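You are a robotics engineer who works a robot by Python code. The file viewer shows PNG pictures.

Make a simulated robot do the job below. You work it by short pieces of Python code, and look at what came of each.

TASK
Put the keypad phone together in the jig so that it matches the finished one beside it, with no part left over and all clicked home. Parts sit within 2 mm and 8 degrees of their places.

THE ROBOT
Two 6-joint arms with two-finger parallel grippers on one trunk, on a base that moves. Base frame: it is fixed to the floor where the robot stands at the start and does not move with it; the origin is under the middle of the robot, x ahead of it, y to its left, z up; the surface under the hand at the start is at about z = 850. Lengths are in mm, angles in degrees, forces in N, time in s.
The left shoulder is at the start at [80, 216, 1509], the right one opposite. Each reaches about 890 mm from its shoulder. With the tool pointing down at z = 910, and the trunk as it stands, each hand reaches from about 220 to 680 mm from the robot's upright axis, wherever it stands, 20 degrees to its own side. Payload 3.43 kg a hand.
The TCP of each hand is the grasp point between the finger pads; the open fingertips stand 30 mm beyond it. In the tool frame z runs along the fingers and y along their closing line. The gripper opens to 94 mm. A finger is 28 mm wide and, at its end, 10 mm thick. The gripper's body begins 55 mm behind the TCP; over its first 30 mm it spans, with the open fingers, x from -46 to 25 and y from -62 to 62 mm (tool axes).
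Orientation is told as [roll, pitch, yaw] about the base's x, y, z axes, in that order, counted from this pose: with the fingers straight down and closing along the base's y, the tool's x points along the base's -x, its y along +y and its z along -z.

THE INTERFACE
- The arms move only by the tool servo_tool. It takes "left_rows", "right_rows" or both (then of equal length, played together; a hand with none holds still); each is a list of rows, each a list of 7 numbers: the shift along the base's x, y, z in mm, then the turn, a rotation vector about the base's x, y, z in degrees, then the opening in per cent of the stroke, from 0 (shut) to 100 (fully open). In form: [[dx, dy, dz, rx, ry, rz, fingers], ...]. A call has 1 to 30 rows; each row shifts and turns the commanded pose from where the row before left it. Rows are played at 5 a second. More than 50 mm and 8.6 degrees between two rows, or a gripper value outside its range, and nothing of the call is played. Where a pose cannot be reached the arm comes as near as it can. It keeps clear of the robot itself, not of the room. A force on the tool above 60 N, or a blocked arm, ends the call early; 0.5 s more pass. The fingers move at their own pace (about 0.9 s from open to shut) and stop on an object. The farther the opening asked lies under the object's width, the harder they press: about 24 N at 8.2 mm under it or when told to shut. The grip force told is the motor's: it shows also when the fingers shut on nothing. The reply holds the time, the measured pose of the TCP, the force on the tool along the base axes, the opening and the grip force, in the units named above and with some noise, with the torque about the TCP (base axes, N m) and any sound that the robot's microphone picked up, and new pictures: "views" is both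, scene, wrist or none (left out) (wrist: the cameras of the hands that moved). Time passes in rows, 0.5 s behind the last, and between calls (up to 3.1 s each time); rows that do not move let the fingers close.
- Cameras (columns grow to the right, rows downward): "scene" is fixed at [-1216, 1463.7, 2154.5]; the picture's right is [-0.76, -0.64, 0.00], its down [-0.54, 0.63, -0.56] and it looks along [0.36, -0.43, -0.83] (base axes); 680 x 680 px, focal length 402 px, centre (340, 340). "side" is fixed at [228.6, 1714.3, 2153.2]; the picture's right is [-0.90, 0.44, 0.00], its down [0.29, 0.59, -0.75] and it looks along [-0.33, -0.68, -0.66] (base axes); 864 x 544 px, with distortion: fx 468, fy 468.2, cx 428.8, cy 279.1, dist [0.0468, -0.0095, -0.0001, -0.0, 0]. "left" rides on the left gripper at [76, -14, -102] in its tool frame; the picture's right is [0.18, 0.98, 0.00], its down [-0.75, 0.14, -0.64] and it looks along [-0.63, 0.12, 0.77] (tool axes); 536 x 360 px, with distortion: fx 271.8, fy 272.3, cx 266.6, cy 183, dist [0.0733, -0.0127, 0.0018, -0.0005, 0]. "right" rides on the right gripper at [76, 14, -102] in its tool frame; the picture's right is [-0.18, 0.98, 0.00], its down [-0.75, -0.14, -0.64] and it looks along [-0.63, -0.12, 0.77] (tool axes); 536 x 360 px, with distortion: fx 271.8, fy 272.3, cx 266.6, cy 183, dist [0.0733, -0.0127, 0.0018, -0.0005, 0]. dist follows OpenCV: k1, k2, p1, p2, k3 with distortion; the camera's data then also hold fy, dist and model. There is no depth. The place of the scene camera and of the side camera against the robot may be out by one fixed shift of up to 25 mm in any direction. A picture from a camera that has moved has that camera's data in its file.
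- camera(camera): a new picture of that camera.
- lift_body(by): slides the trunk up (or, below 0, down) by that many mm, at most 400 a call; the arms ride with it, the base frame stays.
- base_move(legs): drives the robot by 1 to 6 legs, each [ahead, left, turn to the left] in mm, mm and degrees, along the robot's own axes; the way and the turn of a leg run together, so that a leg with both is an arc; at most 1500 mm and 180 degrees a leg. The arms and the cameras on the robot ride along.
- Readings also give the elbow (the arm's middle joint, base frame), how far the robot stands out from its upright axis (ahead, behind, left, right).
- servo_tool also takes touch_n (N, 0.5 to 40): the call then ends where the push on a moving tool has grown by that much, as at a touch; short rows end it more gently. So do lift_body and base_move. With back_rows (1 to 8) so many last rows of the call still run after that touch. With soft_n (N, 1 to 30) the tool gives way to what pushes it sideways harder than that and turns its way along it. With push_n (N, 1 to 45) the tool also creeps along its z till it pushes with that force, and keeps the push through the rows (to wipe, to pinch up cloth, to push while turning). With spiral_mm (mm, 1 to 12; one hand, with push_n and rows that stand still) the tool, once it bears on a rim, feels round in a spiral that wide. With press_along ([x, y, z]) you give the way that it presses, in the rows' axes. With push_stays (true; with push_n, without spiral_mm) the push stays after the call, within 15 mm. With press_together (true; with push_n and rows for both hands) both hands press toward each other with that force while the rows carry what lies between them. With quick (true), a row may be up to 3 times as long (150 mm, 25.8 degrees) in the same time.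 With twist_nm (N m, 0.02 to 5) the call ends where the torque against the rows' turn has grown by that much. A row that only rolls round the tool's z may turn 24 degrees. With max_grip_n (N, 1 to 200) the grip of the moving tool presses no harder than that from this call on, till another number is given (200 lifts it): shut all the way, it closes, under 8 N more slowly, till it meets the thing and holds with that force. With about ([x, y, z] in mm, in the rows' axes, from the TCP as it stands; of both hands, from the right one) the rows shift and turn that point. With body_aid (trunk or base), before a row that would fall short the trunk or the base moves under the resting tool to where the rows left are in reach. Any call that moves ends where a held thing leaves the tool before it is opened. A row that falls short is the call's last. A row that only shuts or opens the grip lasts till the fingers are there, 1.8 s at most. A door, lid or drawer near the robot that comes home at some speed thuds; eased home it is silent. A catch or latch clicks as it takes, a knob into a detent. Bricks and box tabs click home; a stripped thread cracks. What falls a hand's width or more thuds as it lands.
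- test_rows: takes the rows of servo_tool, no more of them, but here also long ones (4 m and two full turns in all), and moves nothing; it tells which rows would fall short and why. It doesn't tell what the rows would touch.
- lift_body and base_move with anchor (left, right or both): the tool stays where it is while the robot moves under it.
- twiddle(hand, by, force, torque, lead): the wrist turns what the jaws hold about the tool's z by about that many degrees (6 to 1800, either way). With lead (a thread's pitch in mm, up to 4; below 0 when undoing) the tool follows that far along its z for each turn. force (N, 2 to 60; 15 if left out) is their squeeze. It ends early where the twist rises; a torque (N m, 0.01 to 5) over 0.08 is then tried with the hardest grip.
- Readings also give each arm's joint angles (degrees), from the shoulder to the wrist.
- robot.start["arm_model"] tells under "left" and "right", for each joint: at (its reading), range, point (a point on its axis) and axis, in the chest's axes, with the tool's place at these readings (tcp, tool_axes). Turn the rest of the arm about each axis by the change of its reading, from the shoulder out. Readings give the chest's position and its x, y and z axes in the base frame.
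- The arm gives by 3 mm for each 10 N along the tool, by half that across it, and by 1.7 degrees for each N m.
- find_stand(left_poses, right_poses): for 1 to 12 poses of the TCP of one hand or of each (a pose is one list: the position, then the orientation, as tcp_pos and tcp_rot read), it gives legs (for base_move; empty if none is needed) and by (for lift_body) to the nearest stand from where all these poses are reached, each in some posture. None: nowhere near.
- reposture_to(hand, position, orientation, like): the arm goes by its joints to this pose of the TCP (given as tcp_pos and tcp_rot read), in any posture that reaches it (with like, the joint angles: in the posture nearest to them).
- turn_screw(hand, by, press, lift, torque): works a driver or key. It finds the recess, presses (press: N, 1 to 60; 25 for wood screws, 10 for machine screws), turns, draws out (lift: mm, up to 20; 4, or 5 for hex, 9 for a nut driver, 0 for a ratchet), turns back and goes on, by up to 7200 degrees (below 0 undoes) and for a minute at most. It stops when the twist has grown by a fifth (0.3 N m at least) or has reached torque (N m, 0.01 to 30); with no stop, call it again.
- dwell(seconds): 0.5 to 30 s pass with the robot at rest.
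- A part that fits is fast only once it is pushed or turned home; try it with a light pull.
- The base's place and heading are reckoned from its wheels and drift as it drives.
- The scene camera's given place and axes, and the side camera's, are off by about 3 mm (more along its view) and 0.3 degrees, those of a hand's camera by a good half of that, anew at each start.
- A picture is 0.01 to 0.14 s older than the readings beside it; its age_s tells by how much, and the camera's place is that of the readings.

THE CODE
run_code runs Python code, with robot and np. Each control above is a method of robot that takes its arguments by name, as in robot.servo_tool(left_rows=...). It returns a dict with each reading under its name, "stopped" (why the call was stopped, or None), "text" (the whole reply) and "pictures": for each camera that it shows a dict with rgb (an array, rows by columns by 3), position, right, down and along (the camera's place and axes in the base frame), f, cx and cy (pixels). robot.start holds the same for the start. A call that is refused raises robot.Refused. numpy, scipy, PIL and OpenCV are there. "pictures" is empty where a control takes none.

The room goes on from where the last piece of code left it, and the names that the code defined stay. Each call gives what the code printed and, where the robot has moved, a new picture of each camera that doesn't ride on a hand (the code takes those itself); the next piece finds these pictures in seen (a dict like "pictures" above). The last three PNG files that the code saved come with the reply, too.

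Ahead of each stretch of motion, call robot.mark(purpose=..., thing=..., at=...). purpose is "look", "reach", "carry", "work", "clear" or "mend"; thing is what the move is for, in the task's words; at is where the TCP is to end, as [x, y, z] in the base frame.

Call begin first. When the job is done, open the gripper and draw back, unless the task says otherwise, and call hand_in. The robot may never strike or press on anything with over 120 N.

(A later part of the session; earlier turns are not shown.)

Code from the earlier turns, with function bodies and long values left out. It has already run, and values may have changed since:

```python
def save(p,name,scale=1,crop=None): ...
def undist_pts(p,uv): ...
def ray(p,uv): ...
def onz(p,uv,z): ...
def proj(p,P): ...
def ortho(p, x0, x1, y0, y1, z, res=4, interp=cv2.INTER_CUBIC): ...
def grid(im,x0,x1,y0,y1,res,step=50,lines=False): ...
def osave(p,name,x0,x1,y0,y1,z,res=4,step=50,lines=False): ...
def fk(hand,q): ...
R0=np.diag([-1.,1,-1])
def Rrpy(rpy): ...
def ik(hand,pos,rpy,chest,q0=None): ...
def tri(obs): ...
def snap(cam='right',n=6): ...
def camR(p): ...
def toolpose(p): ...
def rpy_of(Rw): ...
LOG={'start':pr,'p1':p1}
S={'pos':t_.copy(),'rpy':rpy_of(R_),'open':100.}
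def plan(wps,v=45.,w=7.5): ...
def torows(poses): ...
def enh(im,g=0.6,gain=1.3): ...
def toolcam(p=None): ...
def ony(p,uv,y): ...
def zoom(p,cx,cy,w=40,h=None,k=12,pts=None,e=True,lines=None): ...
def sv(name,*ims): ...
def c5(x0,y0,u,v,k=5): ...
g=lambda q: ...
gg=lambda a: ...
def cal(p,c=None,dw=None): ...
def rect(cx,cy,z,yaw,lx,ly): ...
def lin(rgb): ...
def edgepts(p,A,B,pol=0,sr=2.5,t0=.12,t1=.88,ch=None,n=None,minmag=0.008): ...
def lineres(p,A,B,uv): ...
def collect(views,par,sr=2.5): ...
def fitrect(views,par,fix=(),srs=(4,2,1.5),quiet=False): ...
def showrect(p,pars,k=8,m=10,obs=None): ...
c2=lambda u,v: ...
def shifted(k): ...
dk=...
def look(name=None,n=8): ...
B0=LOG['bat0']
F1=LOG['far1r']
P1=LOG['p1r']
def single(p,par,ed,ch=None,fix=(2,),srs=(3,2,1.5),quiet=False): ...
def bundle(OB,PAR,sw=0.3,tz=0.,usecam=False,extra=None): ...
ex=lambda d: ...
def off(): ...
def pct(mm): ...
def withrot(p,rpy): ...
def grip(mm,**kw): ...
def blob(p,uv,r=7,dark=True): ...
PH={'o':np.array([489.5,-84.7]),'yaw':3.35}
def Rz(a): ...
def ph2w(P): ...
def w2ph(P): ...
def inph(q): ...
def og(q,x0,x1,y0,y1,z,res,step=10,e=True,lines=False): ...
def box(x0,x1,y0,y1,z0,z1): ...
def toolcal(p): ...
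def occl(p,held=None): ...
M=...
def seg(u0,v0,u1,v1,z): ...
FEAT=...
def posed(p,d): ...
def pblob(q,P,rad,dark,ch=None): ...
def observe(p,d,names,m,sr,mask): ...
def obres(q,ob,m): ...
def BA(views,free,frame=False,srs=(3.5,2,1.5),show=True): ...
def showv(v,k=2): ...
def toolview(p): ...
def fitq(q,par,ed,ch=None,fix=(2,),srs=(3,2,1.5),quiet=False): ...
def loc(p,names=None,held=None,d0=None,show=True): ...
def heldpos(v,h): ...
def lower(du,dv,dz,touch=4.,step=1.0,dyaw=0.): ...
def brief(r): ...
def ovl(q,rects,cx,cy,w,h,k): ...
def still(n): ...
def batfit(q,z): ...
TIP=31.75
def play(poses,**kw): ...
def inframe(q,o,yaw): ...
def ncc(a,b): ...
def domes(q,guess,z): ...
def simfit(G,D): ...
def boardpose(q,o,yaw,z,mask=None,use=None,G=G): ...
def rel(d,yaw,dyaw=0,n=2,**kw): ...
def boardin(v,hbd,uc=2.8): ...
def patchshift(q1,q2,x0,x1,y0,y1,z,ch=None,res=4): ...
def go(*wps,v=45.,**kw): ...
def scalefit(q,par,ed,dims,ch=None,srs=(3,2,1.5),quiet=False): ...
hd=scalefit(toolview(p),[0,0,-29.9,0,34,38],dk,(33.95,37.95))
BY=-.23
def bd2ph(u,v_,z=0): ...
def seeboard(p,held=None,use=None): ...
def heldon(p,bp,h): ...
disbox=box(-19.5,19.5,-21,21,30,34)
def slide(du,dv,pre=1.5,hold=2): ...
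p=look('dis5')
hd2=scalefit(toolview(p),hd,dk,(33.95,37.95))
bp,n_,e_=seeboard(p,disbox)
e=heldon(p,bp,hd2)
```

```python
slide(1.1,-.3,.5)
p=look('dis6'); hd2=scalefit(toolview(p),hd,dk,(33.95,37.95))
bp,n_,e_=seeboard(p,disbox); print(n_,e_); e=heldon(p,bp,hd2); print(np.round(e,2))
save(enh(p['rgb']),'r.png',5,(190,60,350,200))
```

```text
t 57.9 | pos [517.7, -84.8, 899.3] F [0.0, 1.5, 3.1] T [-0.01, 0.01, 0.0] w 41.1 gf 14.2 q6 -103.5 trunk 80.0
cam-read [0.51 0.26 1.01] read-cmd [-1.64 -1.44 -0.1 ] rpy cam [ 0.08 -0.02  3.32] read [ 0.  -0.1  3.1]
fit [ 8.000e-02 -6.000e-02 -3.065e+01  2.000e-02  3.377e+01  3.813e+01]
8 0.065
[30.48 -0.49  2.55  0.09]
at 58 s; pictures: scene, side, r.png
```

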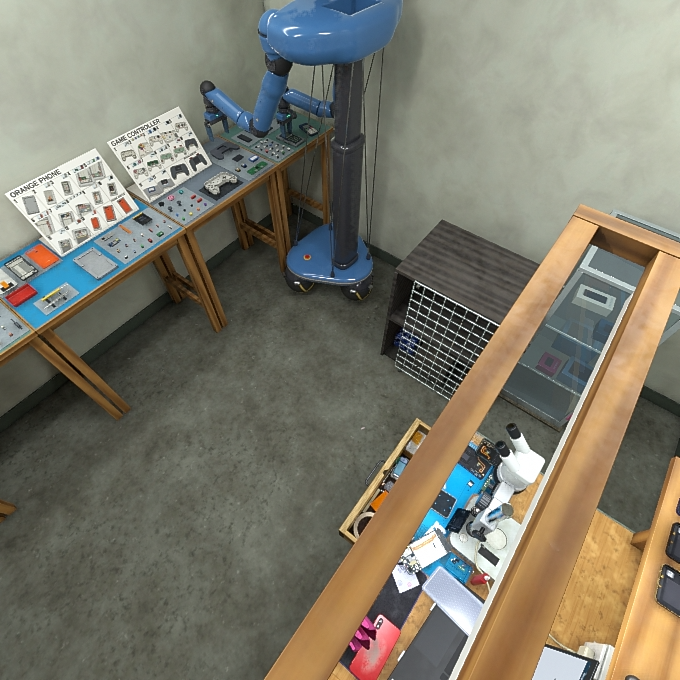

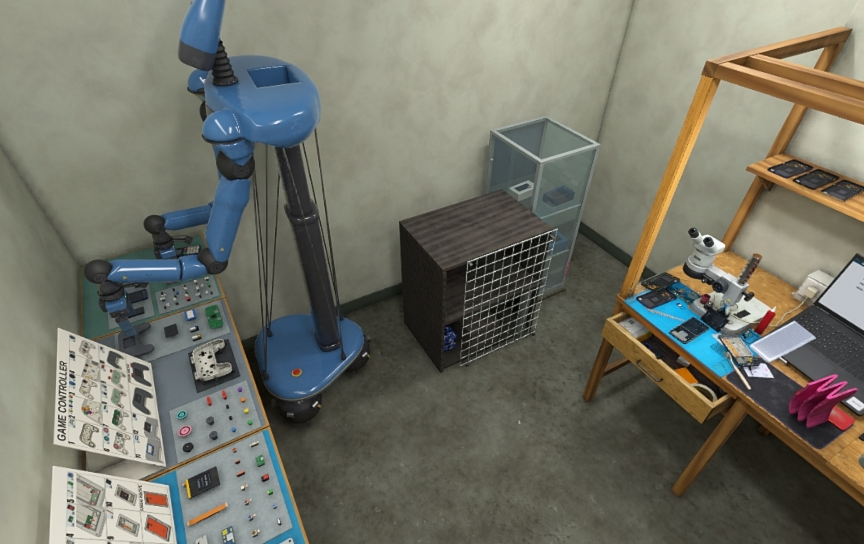

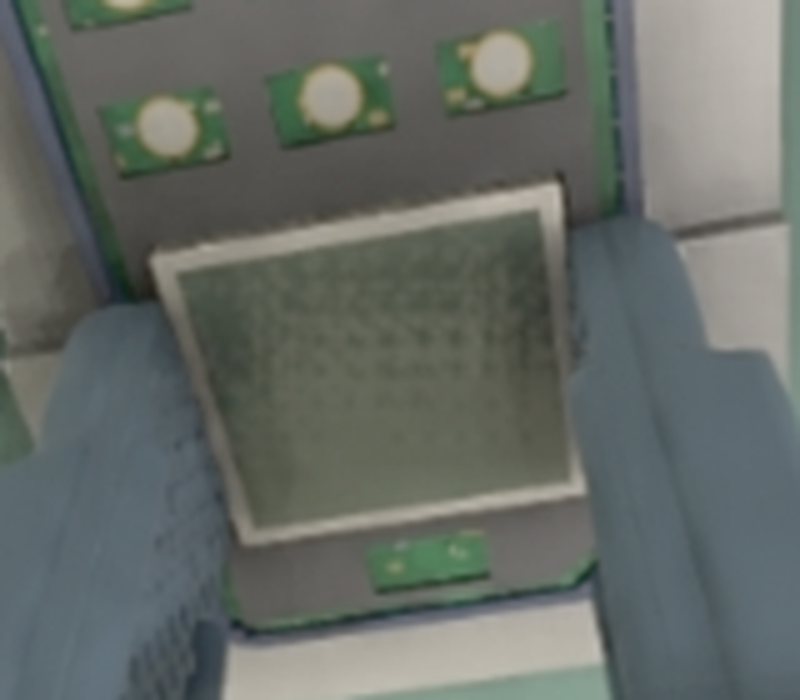

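```python
def release(w,up=4.,wn=None,back=1.5,du=0,dv=0):
    c=S['pos']; rp=S['rpy']; d=Rz(PH['yaw'])@np.array([du,dv,0.])
    ps=[(c+[0,0,back],rp,pct(w)),(c+[0,0,back],rp,pct(w)),(c+[0,0,back+.3],rp,pct(w)),(c+[0,0,back+up*.6],rp,pct(w)),(c+d*.5+[0,0,back+up],rp,pct(w))]
    if wn is not None: ps+=[(c+d+[0,0,back+up],rp,pct(wn))]
    return play(ps)
def press(dist,f,step=1.5):
    c=S['pos']; n=int(np.ceil(dist/step))
    return play([(c-[0,0,z],S['rpy'],S['open']) for z in np.linspace(0,dist,n+1)[1:]],touch_n=f)
robot.mark(purpose='clear',thing='display',at=[518,-83,904])
release(46,4.,14,back=1.)
robot.mark(purpose='work',thing='display',at=[518,-83,900])
press(13,16)
p=look('dis7'); bp,n_,e_=seeboard(p); print(n_,e_,np.round(heldon(p,bp,[0,0,-TIP,0]),2))
save(enh(p['rgb']),'r.png',5,(190,60,350,200))
```

```text
t 59.8 | pos [517.5, -83.7, 903.7] F [0.7, 0.1, 0.4] T [0.0, 0.0, -0.01] w 14.0 gf 0.2 q6 -104.2 trunk 80.0
t 61.9 | pos [518.7, -84.1, 900.9] F [0.5, -0.3, 1.1] T [-0.03, -0.02, -0.03] w 14.3 gf 0.4 q6 -103.8 trunk 80.0
   >> heard: snap | stopped in row 8 (right hand): the force on the tool changed by as much as was asked; the commanded pose now lies on the row's line, as far along as the tool got
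cam-read [-0.77  0.29 -0.47] read-cmd [-0.64 -0.74  0.  ] rpy cam [-0.01 -0.02  3.38] read [-0.1 -0.1  3.1]
8 0.055 [ 3.027e+01 -1.040e+00  2.850e+00 -1.000e-02]
at 62 s; pictures: scene, side, r.png
```

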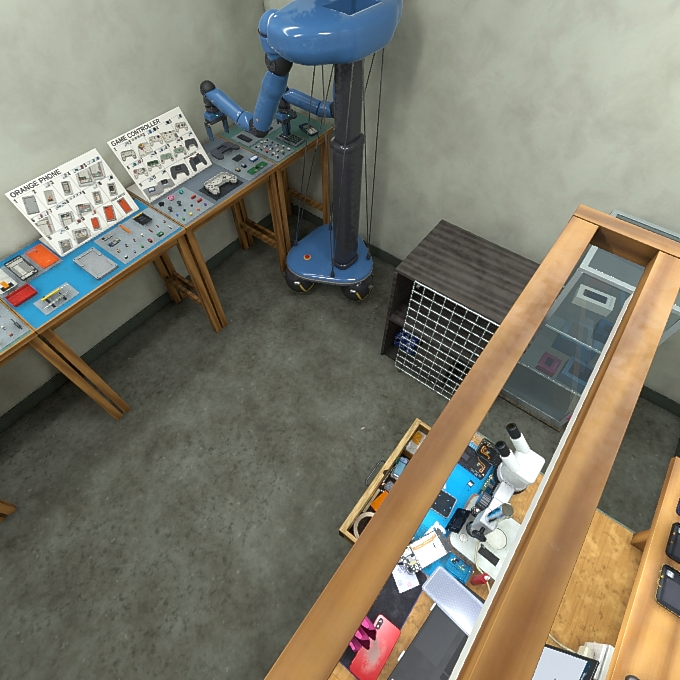

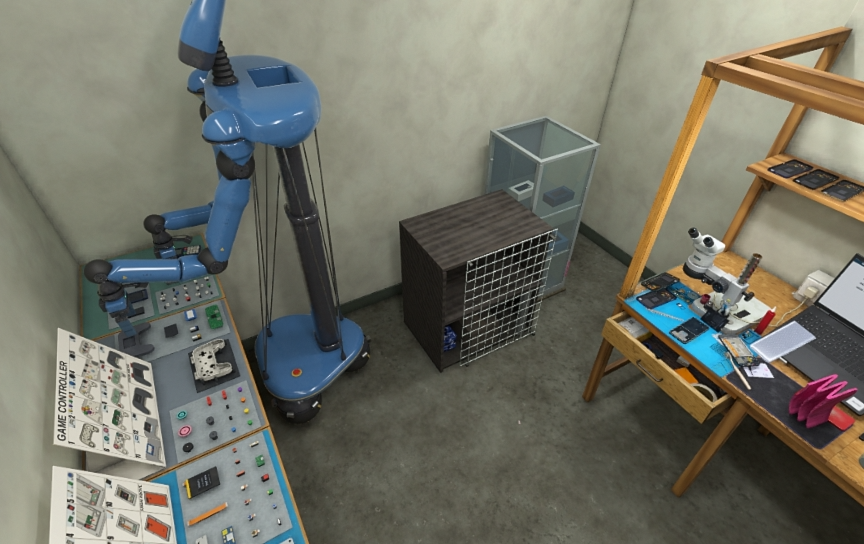

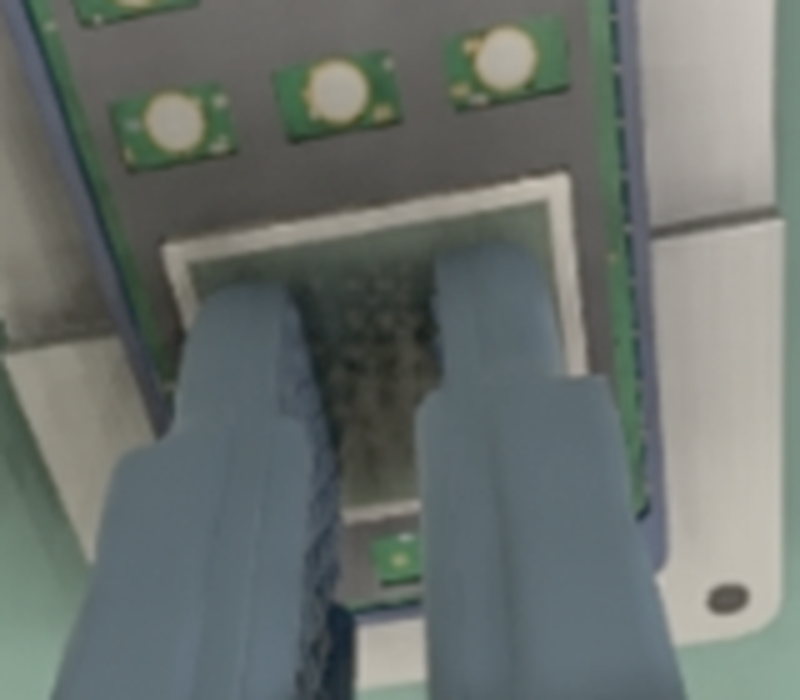

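```python
def addrect(nm,par,pol,ch=None,tr=None):
    ks=[nm+'_'+k for k in'xyzalw']; M.update(zip(ks,map(float,par)))
    for e in range(4):
        t0,t1=(tr or {}).get(e,(.12,.88))
        def f(m,e=e,t0=t0,t1=t1):
            C=rect(*[m[k] for k in ks]); A,B=C[e],C[(e+1)%4]; return np.array([A+(B-A)*t0,A+(B-A)*t1])
        FEAT[nm+str(e)]=(f,pol,ch)
    return ks
def getrect(nm): return np.array([M[nm+'_'+k] for k in'xyzalw'])
D0,D1=LOG['dis0'],LOG['dis1']
sv('a.png',og(inph(cal(D0)),130,300,-125,125,862,4.5))
sv('b.png',og(inph(cal(F1)),130,300,-125,125,862,4.5))
sv('c.png',og(inph(cal(LOG['brd0'])),130,300,-25,225,862,4.5))
```

```text
at 62 s; pictures: a.png, b.png, c.png
```

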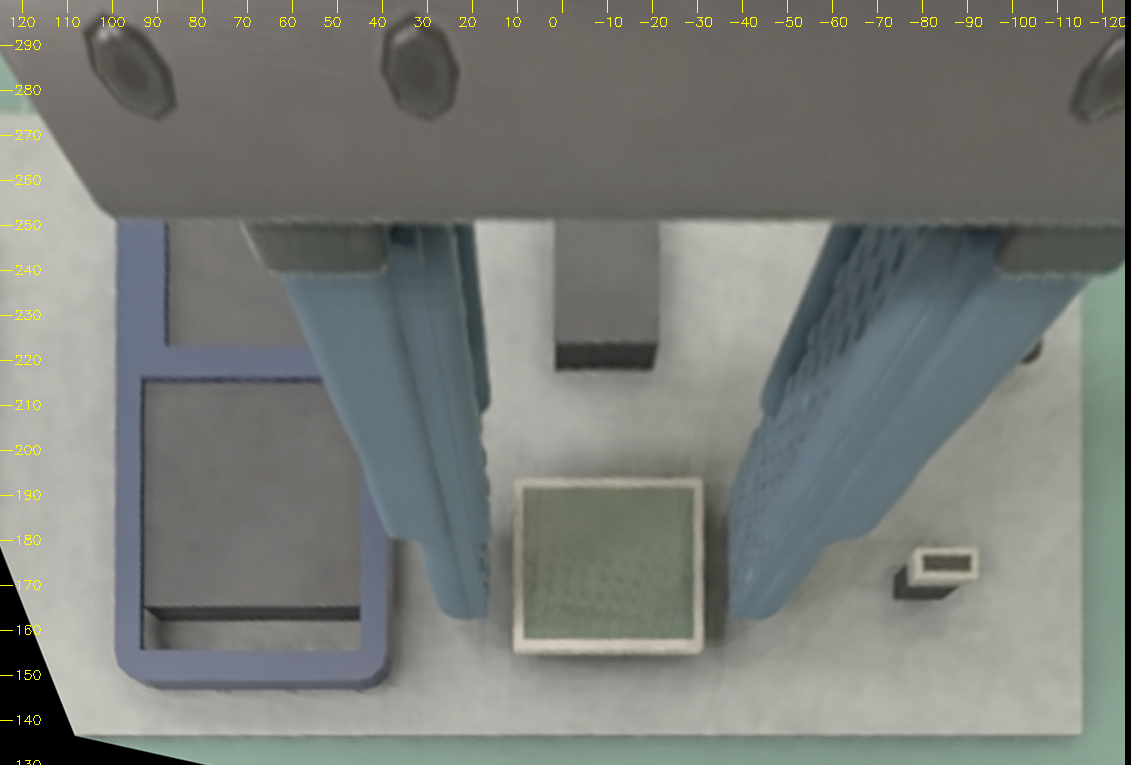

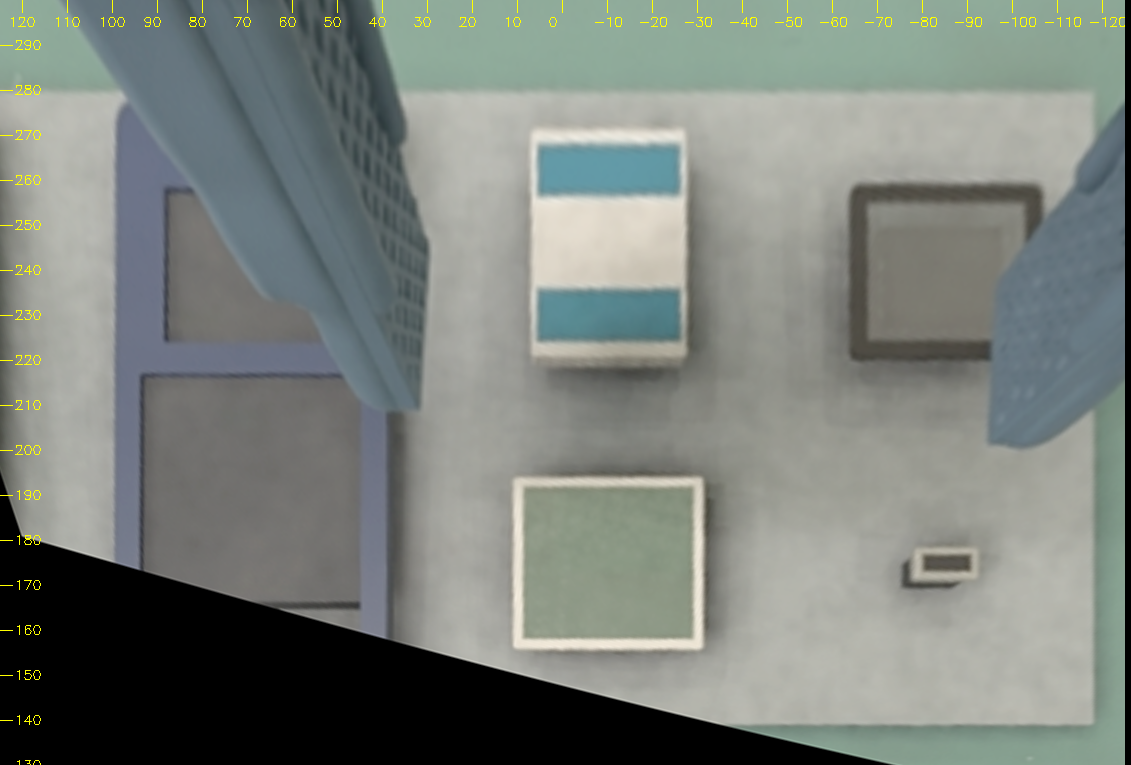

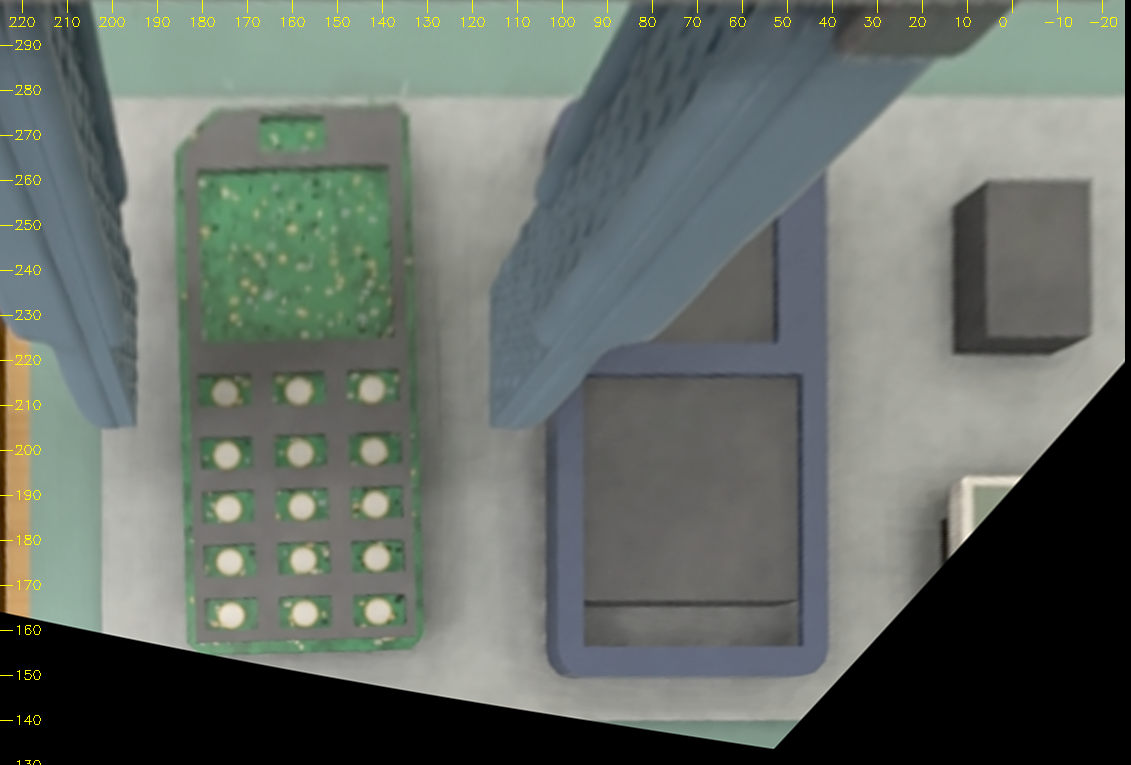

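```python
M.update(zm=851.,mu0=140.,mu1=289.5,mv0=-125.)
FEAT['m_near']=(lambda m:seg(m['mu0'],90,m['mu0'],-122,m['zm']),1,[1,0,0])
FEAT['m_far']=(lambda m:seg(m['mu1'],-122,m['mu1'],30,m['zm']),1,[1,0,0])
FEAT['m_R']=(lambda m:seg(143,m['mv0'],286,m['mv0'],m['zm']),1,[1,0,0])
kd=addrect('dsp',[175,-10.3,862,0,33.95,37.95],-1)
ke=addrect('ear',[175,-85.4,862,0,3.8,10.6],-1,tr={0:(.3,.7),2:(.3,.7)})
keo=addrect('eao',[175,-85.4,862,0,7.2,14.2],1,tr={0:(.2,.8),2:(.2,.8)})
kw=addrect('win',[239.5,-85,861.5,0,30.5,35],1)
kc=addrect('cko',[186,69.5,864,0,60,49],-1)
nm4=lambda n:[n+str(i) for i in range(4)]
MAT=['m_near','m_far','m_R']
FV=[dict(p=D0,names=MAT+nm4('dsp')+nm4('ear')+['eao0','eao1']),dict(p=D1,names=MAT+nm4('dsp')+nm4('ear')+['eao0','eao1']),dict(p=F1,names=MAT+nm4('dsp')+nm4('ear')+nm4('win')+['eao0','eao1']),
    dict(p=B0,names=MAT+nm4('dsp')+['win2']),dict(p=P1,names=MAT+nm4('win'))]
BA(FV,['zm','mu0','mu1','mv0']+kd[:4]+ke+kw,srs=(3,2,1.5))
ear=getrect('ear')
robot.mark(purpose='reach',thing='earpiece',at=list(map(float,np.round(ph2w([ear[0]+7.5,ear[1],892]),1))))
T=ph2w([ear[0]+7.5,ear[1],899.]); c=S['pos']; y_=PH['yaw']
go((c+[3,-1,11],S['rpy'],S['open']),(c+[25,-10,17],[0,0,y_],pct(22)),(T+[-18,8,12],[0,0,y_],pct(22)),(T,[0,0,y_],pct(22)))
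p=look('ear0'); save(p,'r.png',2)
```

```text
{'zm': (850.99, 0.36), 'mu0': (140.14, 0.17), 'mu1': (289.71, 0.36), 'mv0': (-125.06, 0.29), 'dsp_x': (175.04, 0.18), 'dsp_y': (-10.19, 0.2), 'dsp_z': (862.4, 0.31), 'dsp_a': (0.02, 0.2), 'ear_x': (175.12, 0.29), 'ear_y': (-85.42, 0.37), 'ear_z': (862.24, 0.57), 'ear_a': (-0.47, 1.34), 'ear_l': (3.75, 0.13), 'ear_w': (10.78, 0.18), 'win_x': (240.09, 0.38), 'win_y': (-85.32, 0.25), 'win_z': (861.92, 0.53), 'win_a': (0.05, 0.45), 'win_l': (30.57, 0.23), 'win_w': (34.95, 0.25)} [490.84 -84.45] 3.35
 d [ 0.29  0.02  0.21  0.01 -0.03 -0.01] sd [0.2  0.21 0.32] [('m_near', 0.04), ('m_R', 0.0), ('dsp0', -0.01), ('dsp1', -0.06), ('dsp2', 0.02), ('dsp3', -0.1), ('ear0', 0.01), ('ear1', -0.02), ('ear2', -0.03), ('ear3', -0.0), ('eao0', -0.02), ('eao1', 0.01)]
 d [-0.21 -0.59 -0.15  0.04 -0.   -0.06] sd [0.19 0.21 0.31] [('m_near', -0.0), ('m_R', 0.04), ('dsp0', -0.01), ('dsp1', -0.07), ('dsp2', 0.01), ('dsp3', -0.05), ('ear0', 0.03), ('ear1', -0.02), ('ear2', -0.02), ('ear3', 0.02), ('eao0', -0.1), ('eao1', 0.04)]
 d [ 0.17  0.04  0.21  0.01 -0.01  0.06] sd [0.21 0.24 0.34] [('m_near', -0.01), ('m_far', 0.01), ('m_R', 0.04), ('dsp0', -0.02), ('dsp1', -0.02), ('dsp2', -0.01), ('dsp3', -0.05), ('ear0', -0.04), ('ear1', 0.04), ('ear2', -0.0), ('ear3', 0.02), ('win1', -0.0), ('win2', -0.05), ('win3', 0.06), ('eao0', -0.06), ('eao1', -0.07)]
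 d [-0.55 -1.35 -0.05  0.    0.08 -0.03] sd [0.26 0.26 0.37] [('m_near', -0.05), ('m_far', 0.04), ('dsp0', 0.04), ('dsp1', -0.08), ('dsp2', -0.02), ('dsp3', 0.02), ('win2', 0.06)]
 d [ 0.27 -0.51  0.76  0.   -0.06 -0.02] sd [0.44 0.41 0.73] [('m_far', -0.08), ('m_R', -0.08), ('win0', 0.02), ('win1', 0.01), ('win2', -0.07), ('win3', -0.07)]
t 63.8 | pos [677.9, -159.8, 899.6] F [-0.3, 0.0, -0.5] T [-0.04, 0.03, 0.02] w 22.3 gf 0.0 q6 -96.2 trunk 80.0
cam-read [-2.04  0.07  1.37] read-cmd [-0.24 -0.75  0.6 ] rpy cam [-0.02  0.03  3.46] read [0.  0.  3.1]
at 64 s; pictures: scene, side, r.png
```

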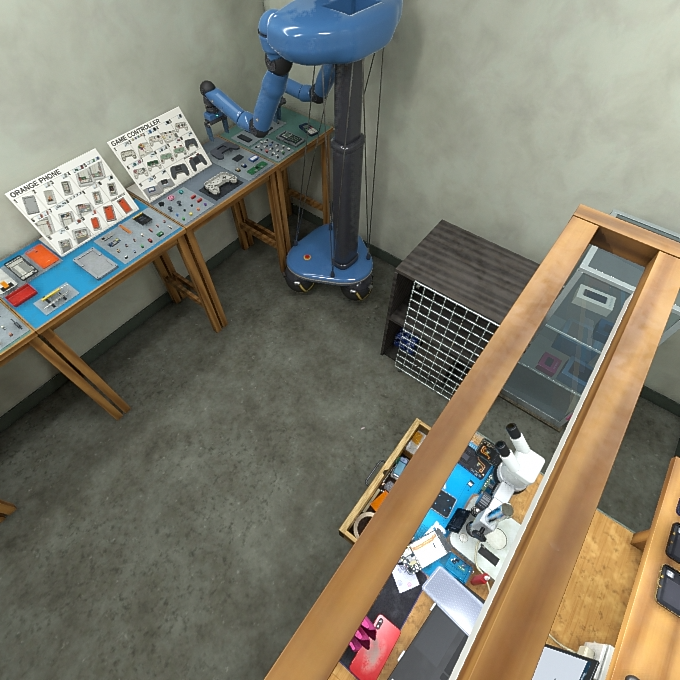

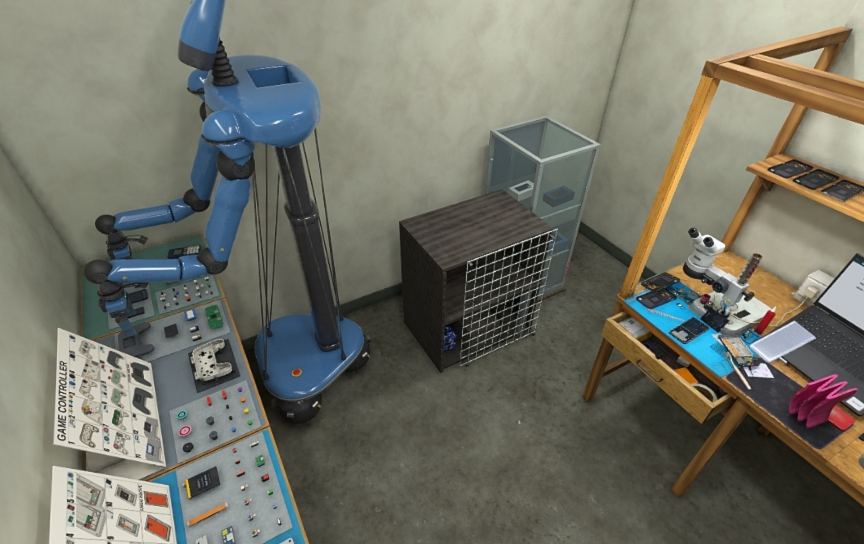

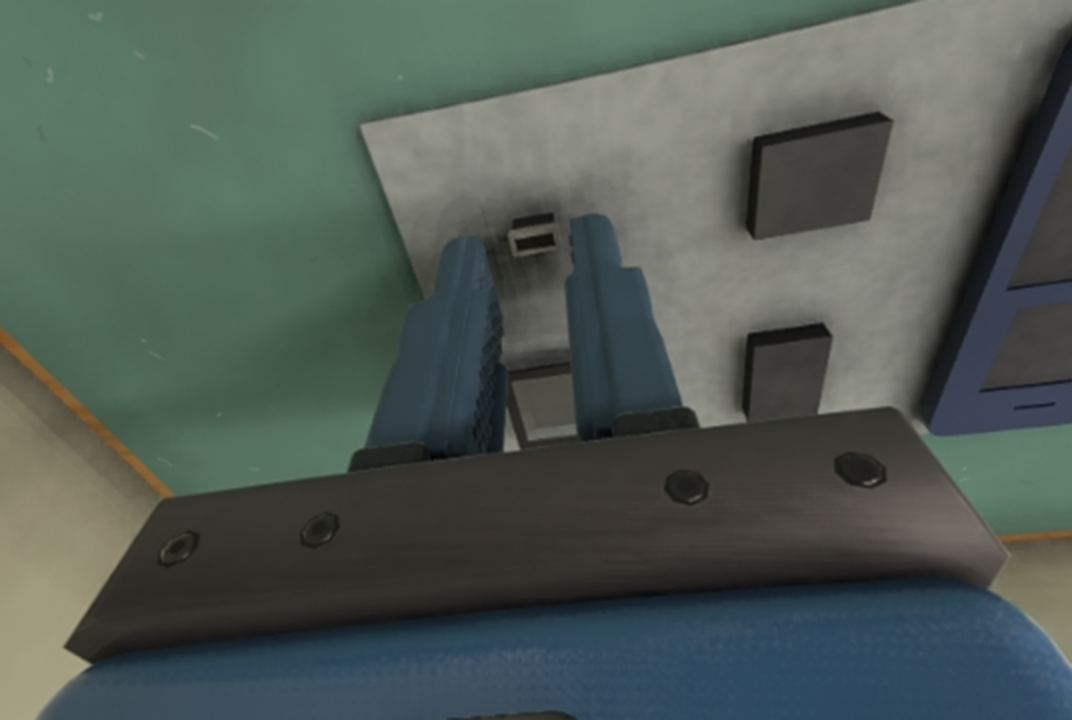

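```python
E0=LOG['ear0']
kb=addrect('brs',[245,-10.2,859,0,38,23],-1)
FEAT['brs3']=(FEAT['brs3'][0],1,None)
kc=addrect('cko',[185.5,69.2,864,0,60,48.8],-1,[0,0,1])
FV[0]['names']+=['brs0','brs3','cko1','cko2','cko3']; FV[1]['names']+=['brs0','brs3','cko1','cko2','cko3']; FV[2]['names']+=['cko0','cko1','cko2']; FV[3]['names']+=['cko0','cko1']
FV+=[dict(p=E0,names=MAT+nm4('ear')+['eao0','eao1','brs2','brs3','cko0','cko1','win0']),dict(p=LOG['brd0'],names=MAT+['brs0','brs1','brs3']+nm4('cko'))]
BA(FV,['zm','mu0','mu1','mv0']+kd[:4]+ke+kw+kb+kc,srs=(3,2,1.5))
ear=getrect('ear'); qe=posed(E0,FV[5]['d']); print(np.round(w2ph(qe['T'])-ear[:3],2), rpy_of(qe['TR']))
sv('a.png',showv(FV[5])); sv('b.png',zoom(E0,267,118,40,36,16))
```

```text
{'zm': (850.87, 0.3), 'mu0': (140.25, 0.14), 'mu1': (289.74, 0.32), 'mv0': (-125.15, 0.21), 'dsp_x': (175.1, 0.15), 'dsp_y': (-10.38, 0.16), 'dsp_z': (862.29, 0.26), 'dsp_a': (0.03, 0.2), 'ear_x': (175.16, 0.19), 'ear_y': (-85.49, 0.18), 'ear_z': (862.18, 0.35), 'ear_a': (-0.41, 1.11), 'ear_l': (3.77, 0.11), 'ear_w': (10.74, 0.14), 'win_x': (239.99, 0.35), 'win_y': (-85.44, 0.17), 'win_z': (861.99, 0.48), 'win_a': (0.11, 0.42), 'win_l': (30.53, 0.22), 'win_w': (35.03, 0.19), 'brs_x': (249.05, 0.51), 'brs_y': (-9.65, 0.21), 'brs_z': (854.36, 0.58), 'brs_a': (0.29, 0.62), 'brs_l': (35.88, 0.34), 'brs_w': (27.17, 0.48), 'cko_x': (187.11, 0.2), 'cko_y': (69.53, 0.27), 'cko_z': (861.07, 0.37), 'cko_a': (0.19, 0.2), 'cko_l': (61.09, 0.16), 'cko_w': (49.36, 0.19)} [490.84 -84.45] 3.35
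 d [ 0.44 -0.17 -0.03  0.02 -0.02 -0.02] sd [0.17 0.19 0.25] [('m_near', 0.04), ('m_R', -0.01), ('dsp0', -0.03), ('dsp1', -0.07), ('dsp2', -0.01), ('dsp3', -0.16), ('ear0', 0.03), ('ear1', -0.06), ('ear2', -0.01), ('ear3', 0.01), ('eao0', 0.0), ('eao1', -0.01), ('brs0', 0.01), ('brs3', -0.07), ('cko1', -0.12), ('cko2', 0.04), ('cko3', 0.1)]
 d [-0.09 -0.79 -0.28  0.09  0.06 -0.05] sd [0.16 0.19 0.24] [('m_near', 0.05), ('m_R', 0.0), ('dsp0', -0.04), ('dsp1', -0.07), ('dsp2', 0.03), ('dsp3', -0.08), ('ear0', 0.05), ('ear1', -0.06), ('ear2', -0.01), ('ear3', 0.03), ('eao0', -0.07), ('eao1', 0.01), ('brs0', 0.03), ('brs3', -0.3), ('cko1', -0.16), ('cko2', -0.05), ('cko3', -0.15)]
 d [ 0.24 -0.13 -0.11 -0.01 -0.05  0.08] sd [0.19 0.21 0.27] [('m_near', -0.01), ('m_far', -0.02), ('m_R', 0.04), ('dsp0', -0.04), ('dsp1', -0.07), ('dsp2', -0.06), ('dsp3', -0.05), ('ear0', -0.0), ('ear1', 0.04), ('ear2', 0.0), ('ear3', -0.0), ('win1', -0.01), ('win2', -0.04), ('win3', 0.06), ('eao0', 0.01), ('eao1', -0.04), ('cko0', -0.08), ('cko1', 0.04), ('cko2', -0.01)]
 d [-0.59 -1.39 -0.24  0.01  0.04  0.04] sd [0.24 0.22 0.33] [('m_near', -0.01), ('m_far', 0.02), ('dsp0', 0.02), ('dsp1', -0.13), ('dsp2', -0.07), ('dsp3', 0.02), ('win2', 0.08), ('cko1', 0.19)]
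 d [ 0.21 -0.62  0.82  0.   -0.05 -0.02] sd [0.43 0.36 0.74] [('m_far', -0.09), ('m_R', -0.07), ('win0', -0.02), ('win1', 0.02), ('win2', -0.1), ('win3', -0.06)]
 d [-1.4  -0.78 -0.17  0.1  -0.02 -0.12] sd [0.18 0.17 0.3 ] [('m_near', -0.01), ('m_R', 0.04), ('ear0', -0.06), ('ear1', 0.06), ('ear2', -0.02), ('ear3', -0.0), ('eao0', -0.11), ('eao1', 0.04), ('brs2', -0.0), ('brs3', 0.03), ('cko0', -0.01), ('cko1', -0.12), ('win0', 0.01)]
 d [-0.31  5.03  0.21 -0.08 -0.04  0.02] sd [0.24 0.6  0.43] [('m_near', -0.08), ('m_far', 0.12), ('brs0', -0.15), ('brs1', -0.01), ('brs3', 0.9), ('cko0', 0.13), ('cko1', 0.13), ('cko3', 0.03)]
[ 5.74 -1.36 37.24] [ 0.07722768 -0.00385352  3.33676478]
at 64 s; pictures: a.png, b.png
```

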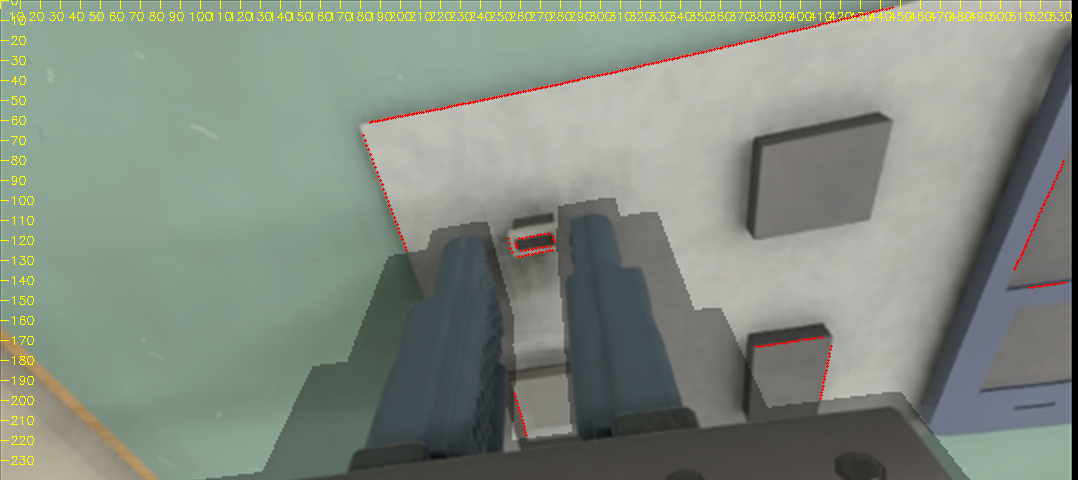

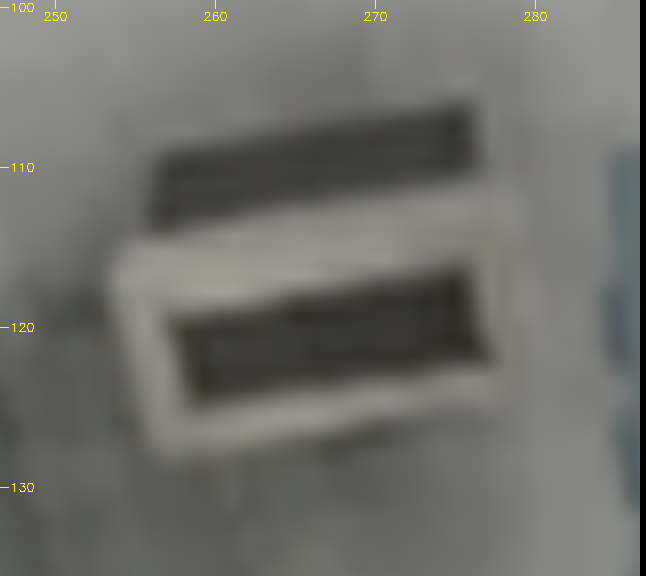

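```python
rel([2.2,1.3,-7.5],PH['yaw'],n=3)
p=look('ear1'); v=loc(p,MAT+nm4('ear')+['eao0','eao1','brs2','brs3','cko0','cko1'],show=False); print(np.round(w2ph(v['q']['T'])-ear[:3],2))
```

```text
t 64.7 | pos [680.7, -159.1, 890.9] F [0.3, -0.6, 0.2] T [0.01, 0.02, 0.02] w 22.3 gf 0.0 q6 -94.2 trunk 80.0
cam-read [-1.28  0.76  0.14] read-cmd [ 0.44 -1.47 -0.6 ] rpy cam [ 0.02 -0.03  3.24] read [ 0.  -0.1  3.1]
 true tool (phone frame) [184.53 -85.62 890.72] rpy [ 0.1  -0.01  3.29]  true-cmd [-0.2  -1.52 -0.78]
[ 9.37 -0.13 28.53]
at 65 s; pictures: scene, side
```

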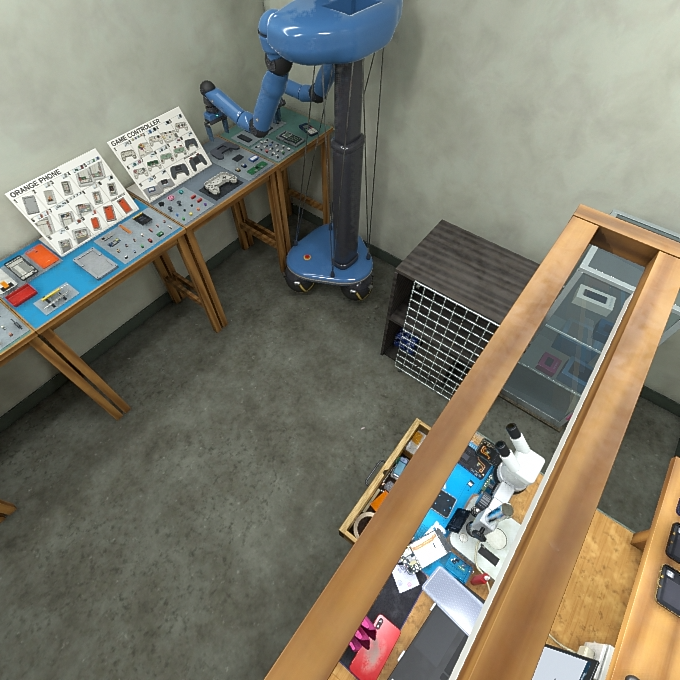

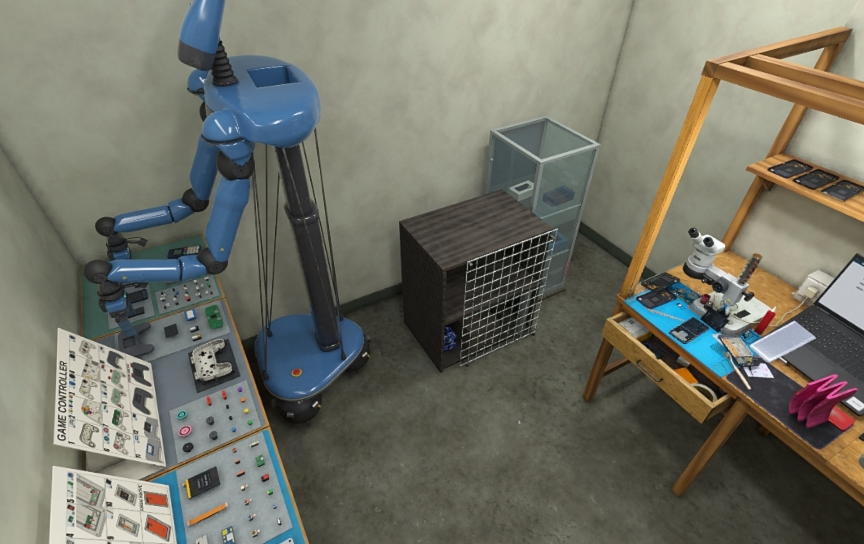

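```python
EN=MAT+nm4('ear')+['eao0','eao1','brs2','brs3','cko0','cko1']
play(still(2))
p=look('ear2'); v=loc(p,EN,show=False); print(np.round(w2ph(v['q']['T'])-ear[:3],2))
```

```text
t 65.2 | pos [680.6, -159.1, 891.0] F [0.6, -0.1, -0.7] T [0.03, -0.03, -0.01] w 22.3 gf 0.0 q6 -94.2 trunk 80.0
cam-read [-1.42  0.78  0.18] read-cmd [ 0.34 -1.47 -0.5 ] rpy cam [ 0.02 -0.06  3.25] read [ 0.  -0.1  3.1]
 true tool (phone frame) [184.35 -85.57 890.77] rpy [ 0.1  -0.04  3.3 ]  true-cmd [-0.38 -1.47 -0.73]
[ 9.19 -0.08 28.58]
at 65 s; pictures: scene, side
```

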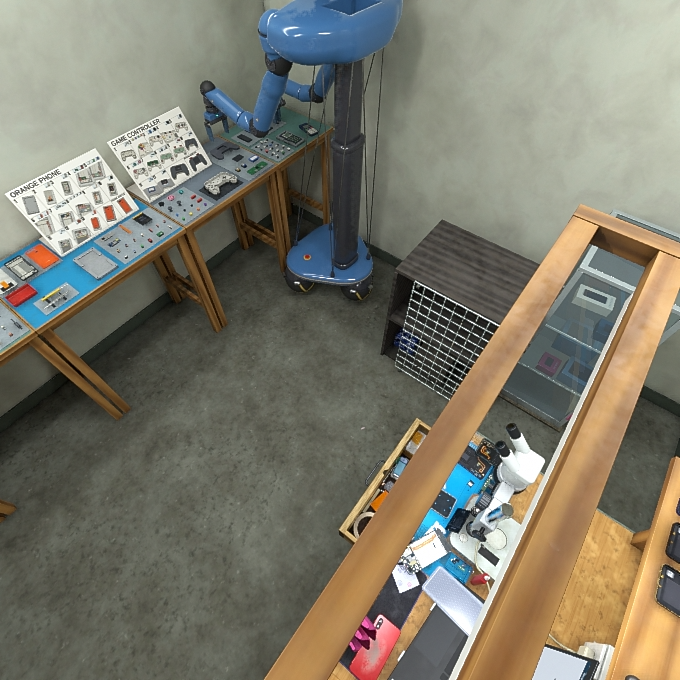

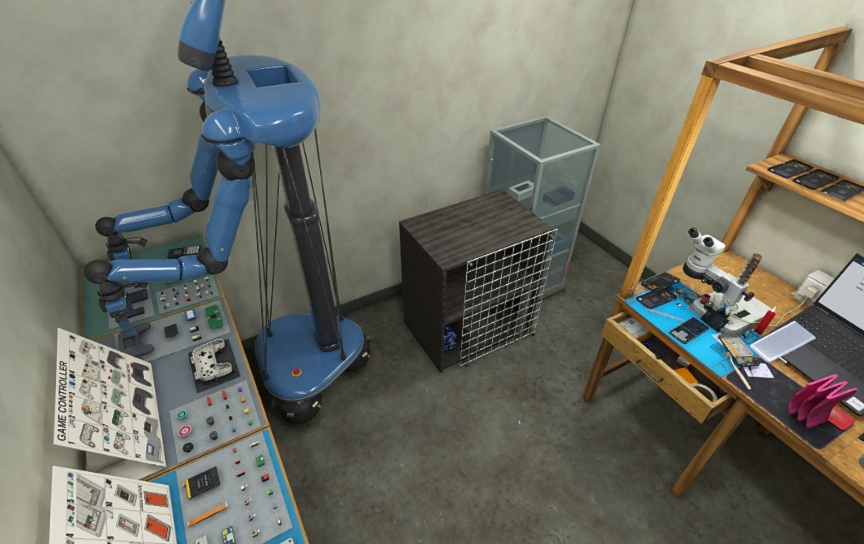

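```python
rel([-.6,0,.9],PH['yaw'],n=1)
p=look('ear3'); v=loc(p,EN,show=False); e=w2ph(v['q']['T'])-ear[:3]; print(np.round(e,2))
```

```text
t 65.7 | pos [679.4, -157.4, 891.2] F [-0.4, 0.7, 0.5] T [0.0, 0.02, 0.01] w 22.3 gf 0.2 q6 -94.4 trunk 80.0
cam-read [ 0.   -0.94  1.34] read-cmd [-0.26  0.26 -1.2 ] rpy cam [ 0.03 -0.18  3.3 ] read [ 0.  -0.1  3.1]
 true tool (phone frame) [183.99 -84.73 891.45] rpy [ 0.06 -0.15  3.3 ]  true-cmd [-0.19 -0.63 -0.95]
[ 8.83  0.76 29.26]
at 66 s; pictures: scene, side
```

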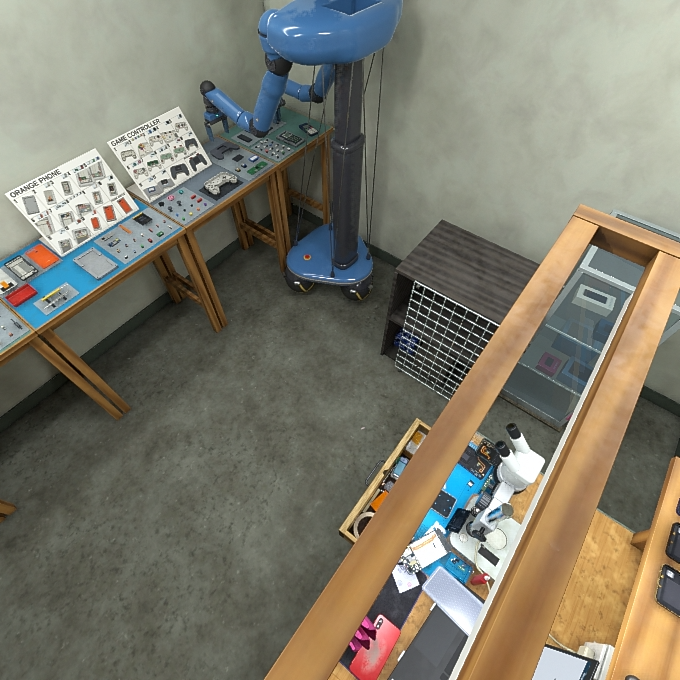

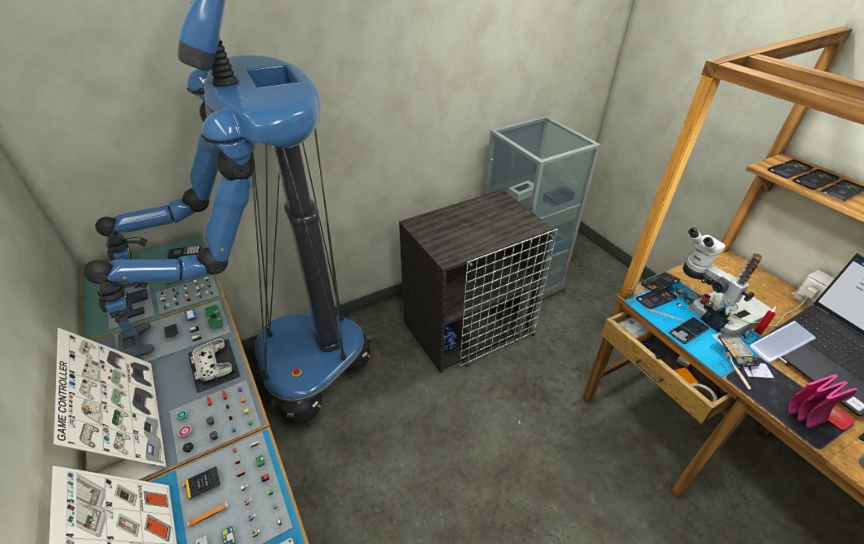

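```python
c=S['pos']+[0,-.3,.55]
play([(c,S['rpy'],pct(8)),(c,S['rpy'],pct(8)),(c,S['rpy'],pct(8))])
p=look('ear4'); v=loc(p,MAT+['brs2','brs3','cko0','cko1'],show=True); e=w2ph(v['q']['T'])-ear[:3]; print(np.round(e,2))
tv=toolview(p); he,_=fitq(tv,[-e[0],0,-e[2],0,3.8,10.7],{0:(-1,.3,.7),1:-1,2:(-1,.3,.7),3:-1},srs=(3,2,1.5))
sv('b.png',zoom(p,267,118,60,50,14))
```

```text
t 66.9 | pos [679.0, -157.9, 892.4] F [-0.2, -0.7, 0.5] T [-0.03, -0.02, -0.01] w 13.3 gf 15.6 q6 -94.5 trunk 80.0
cam-read [-0.59 -1.27 -0.13] read-cmd [-0.66  0.06 -0.55] rpy cam [0.05 0.09 3.26] read [-0.1 -0.1  3.1]
 d [ 0.08 -0.91 -0.39 -0.02  0.01  0.  ] sd [0.12 0.16 0.19] [('m_near', -0.01), ('m_R', -0.0), ('brs2', 0.04), ('brs3', -0.08), ('cko0', -0.01), ('cko1', -0.11)]
 true tool (phone frame) [183.58 -85.23 892.01] rpy [0.03 0.11 3.26]  true-cmd [-0.58 -0.84 -0.94]
[ 8.42  0.27 29.82]
[-8.090e+00 -2.000e-02 -2.982e+01  1.600e-01  3.810e+00  1.076e+01]  res [(0, 3, -0.0), (1, 10, -0.01), (2, 3, 0.0), (3, 10, 0.0)]
at 67 s; pictures: scene, side, b.png
```

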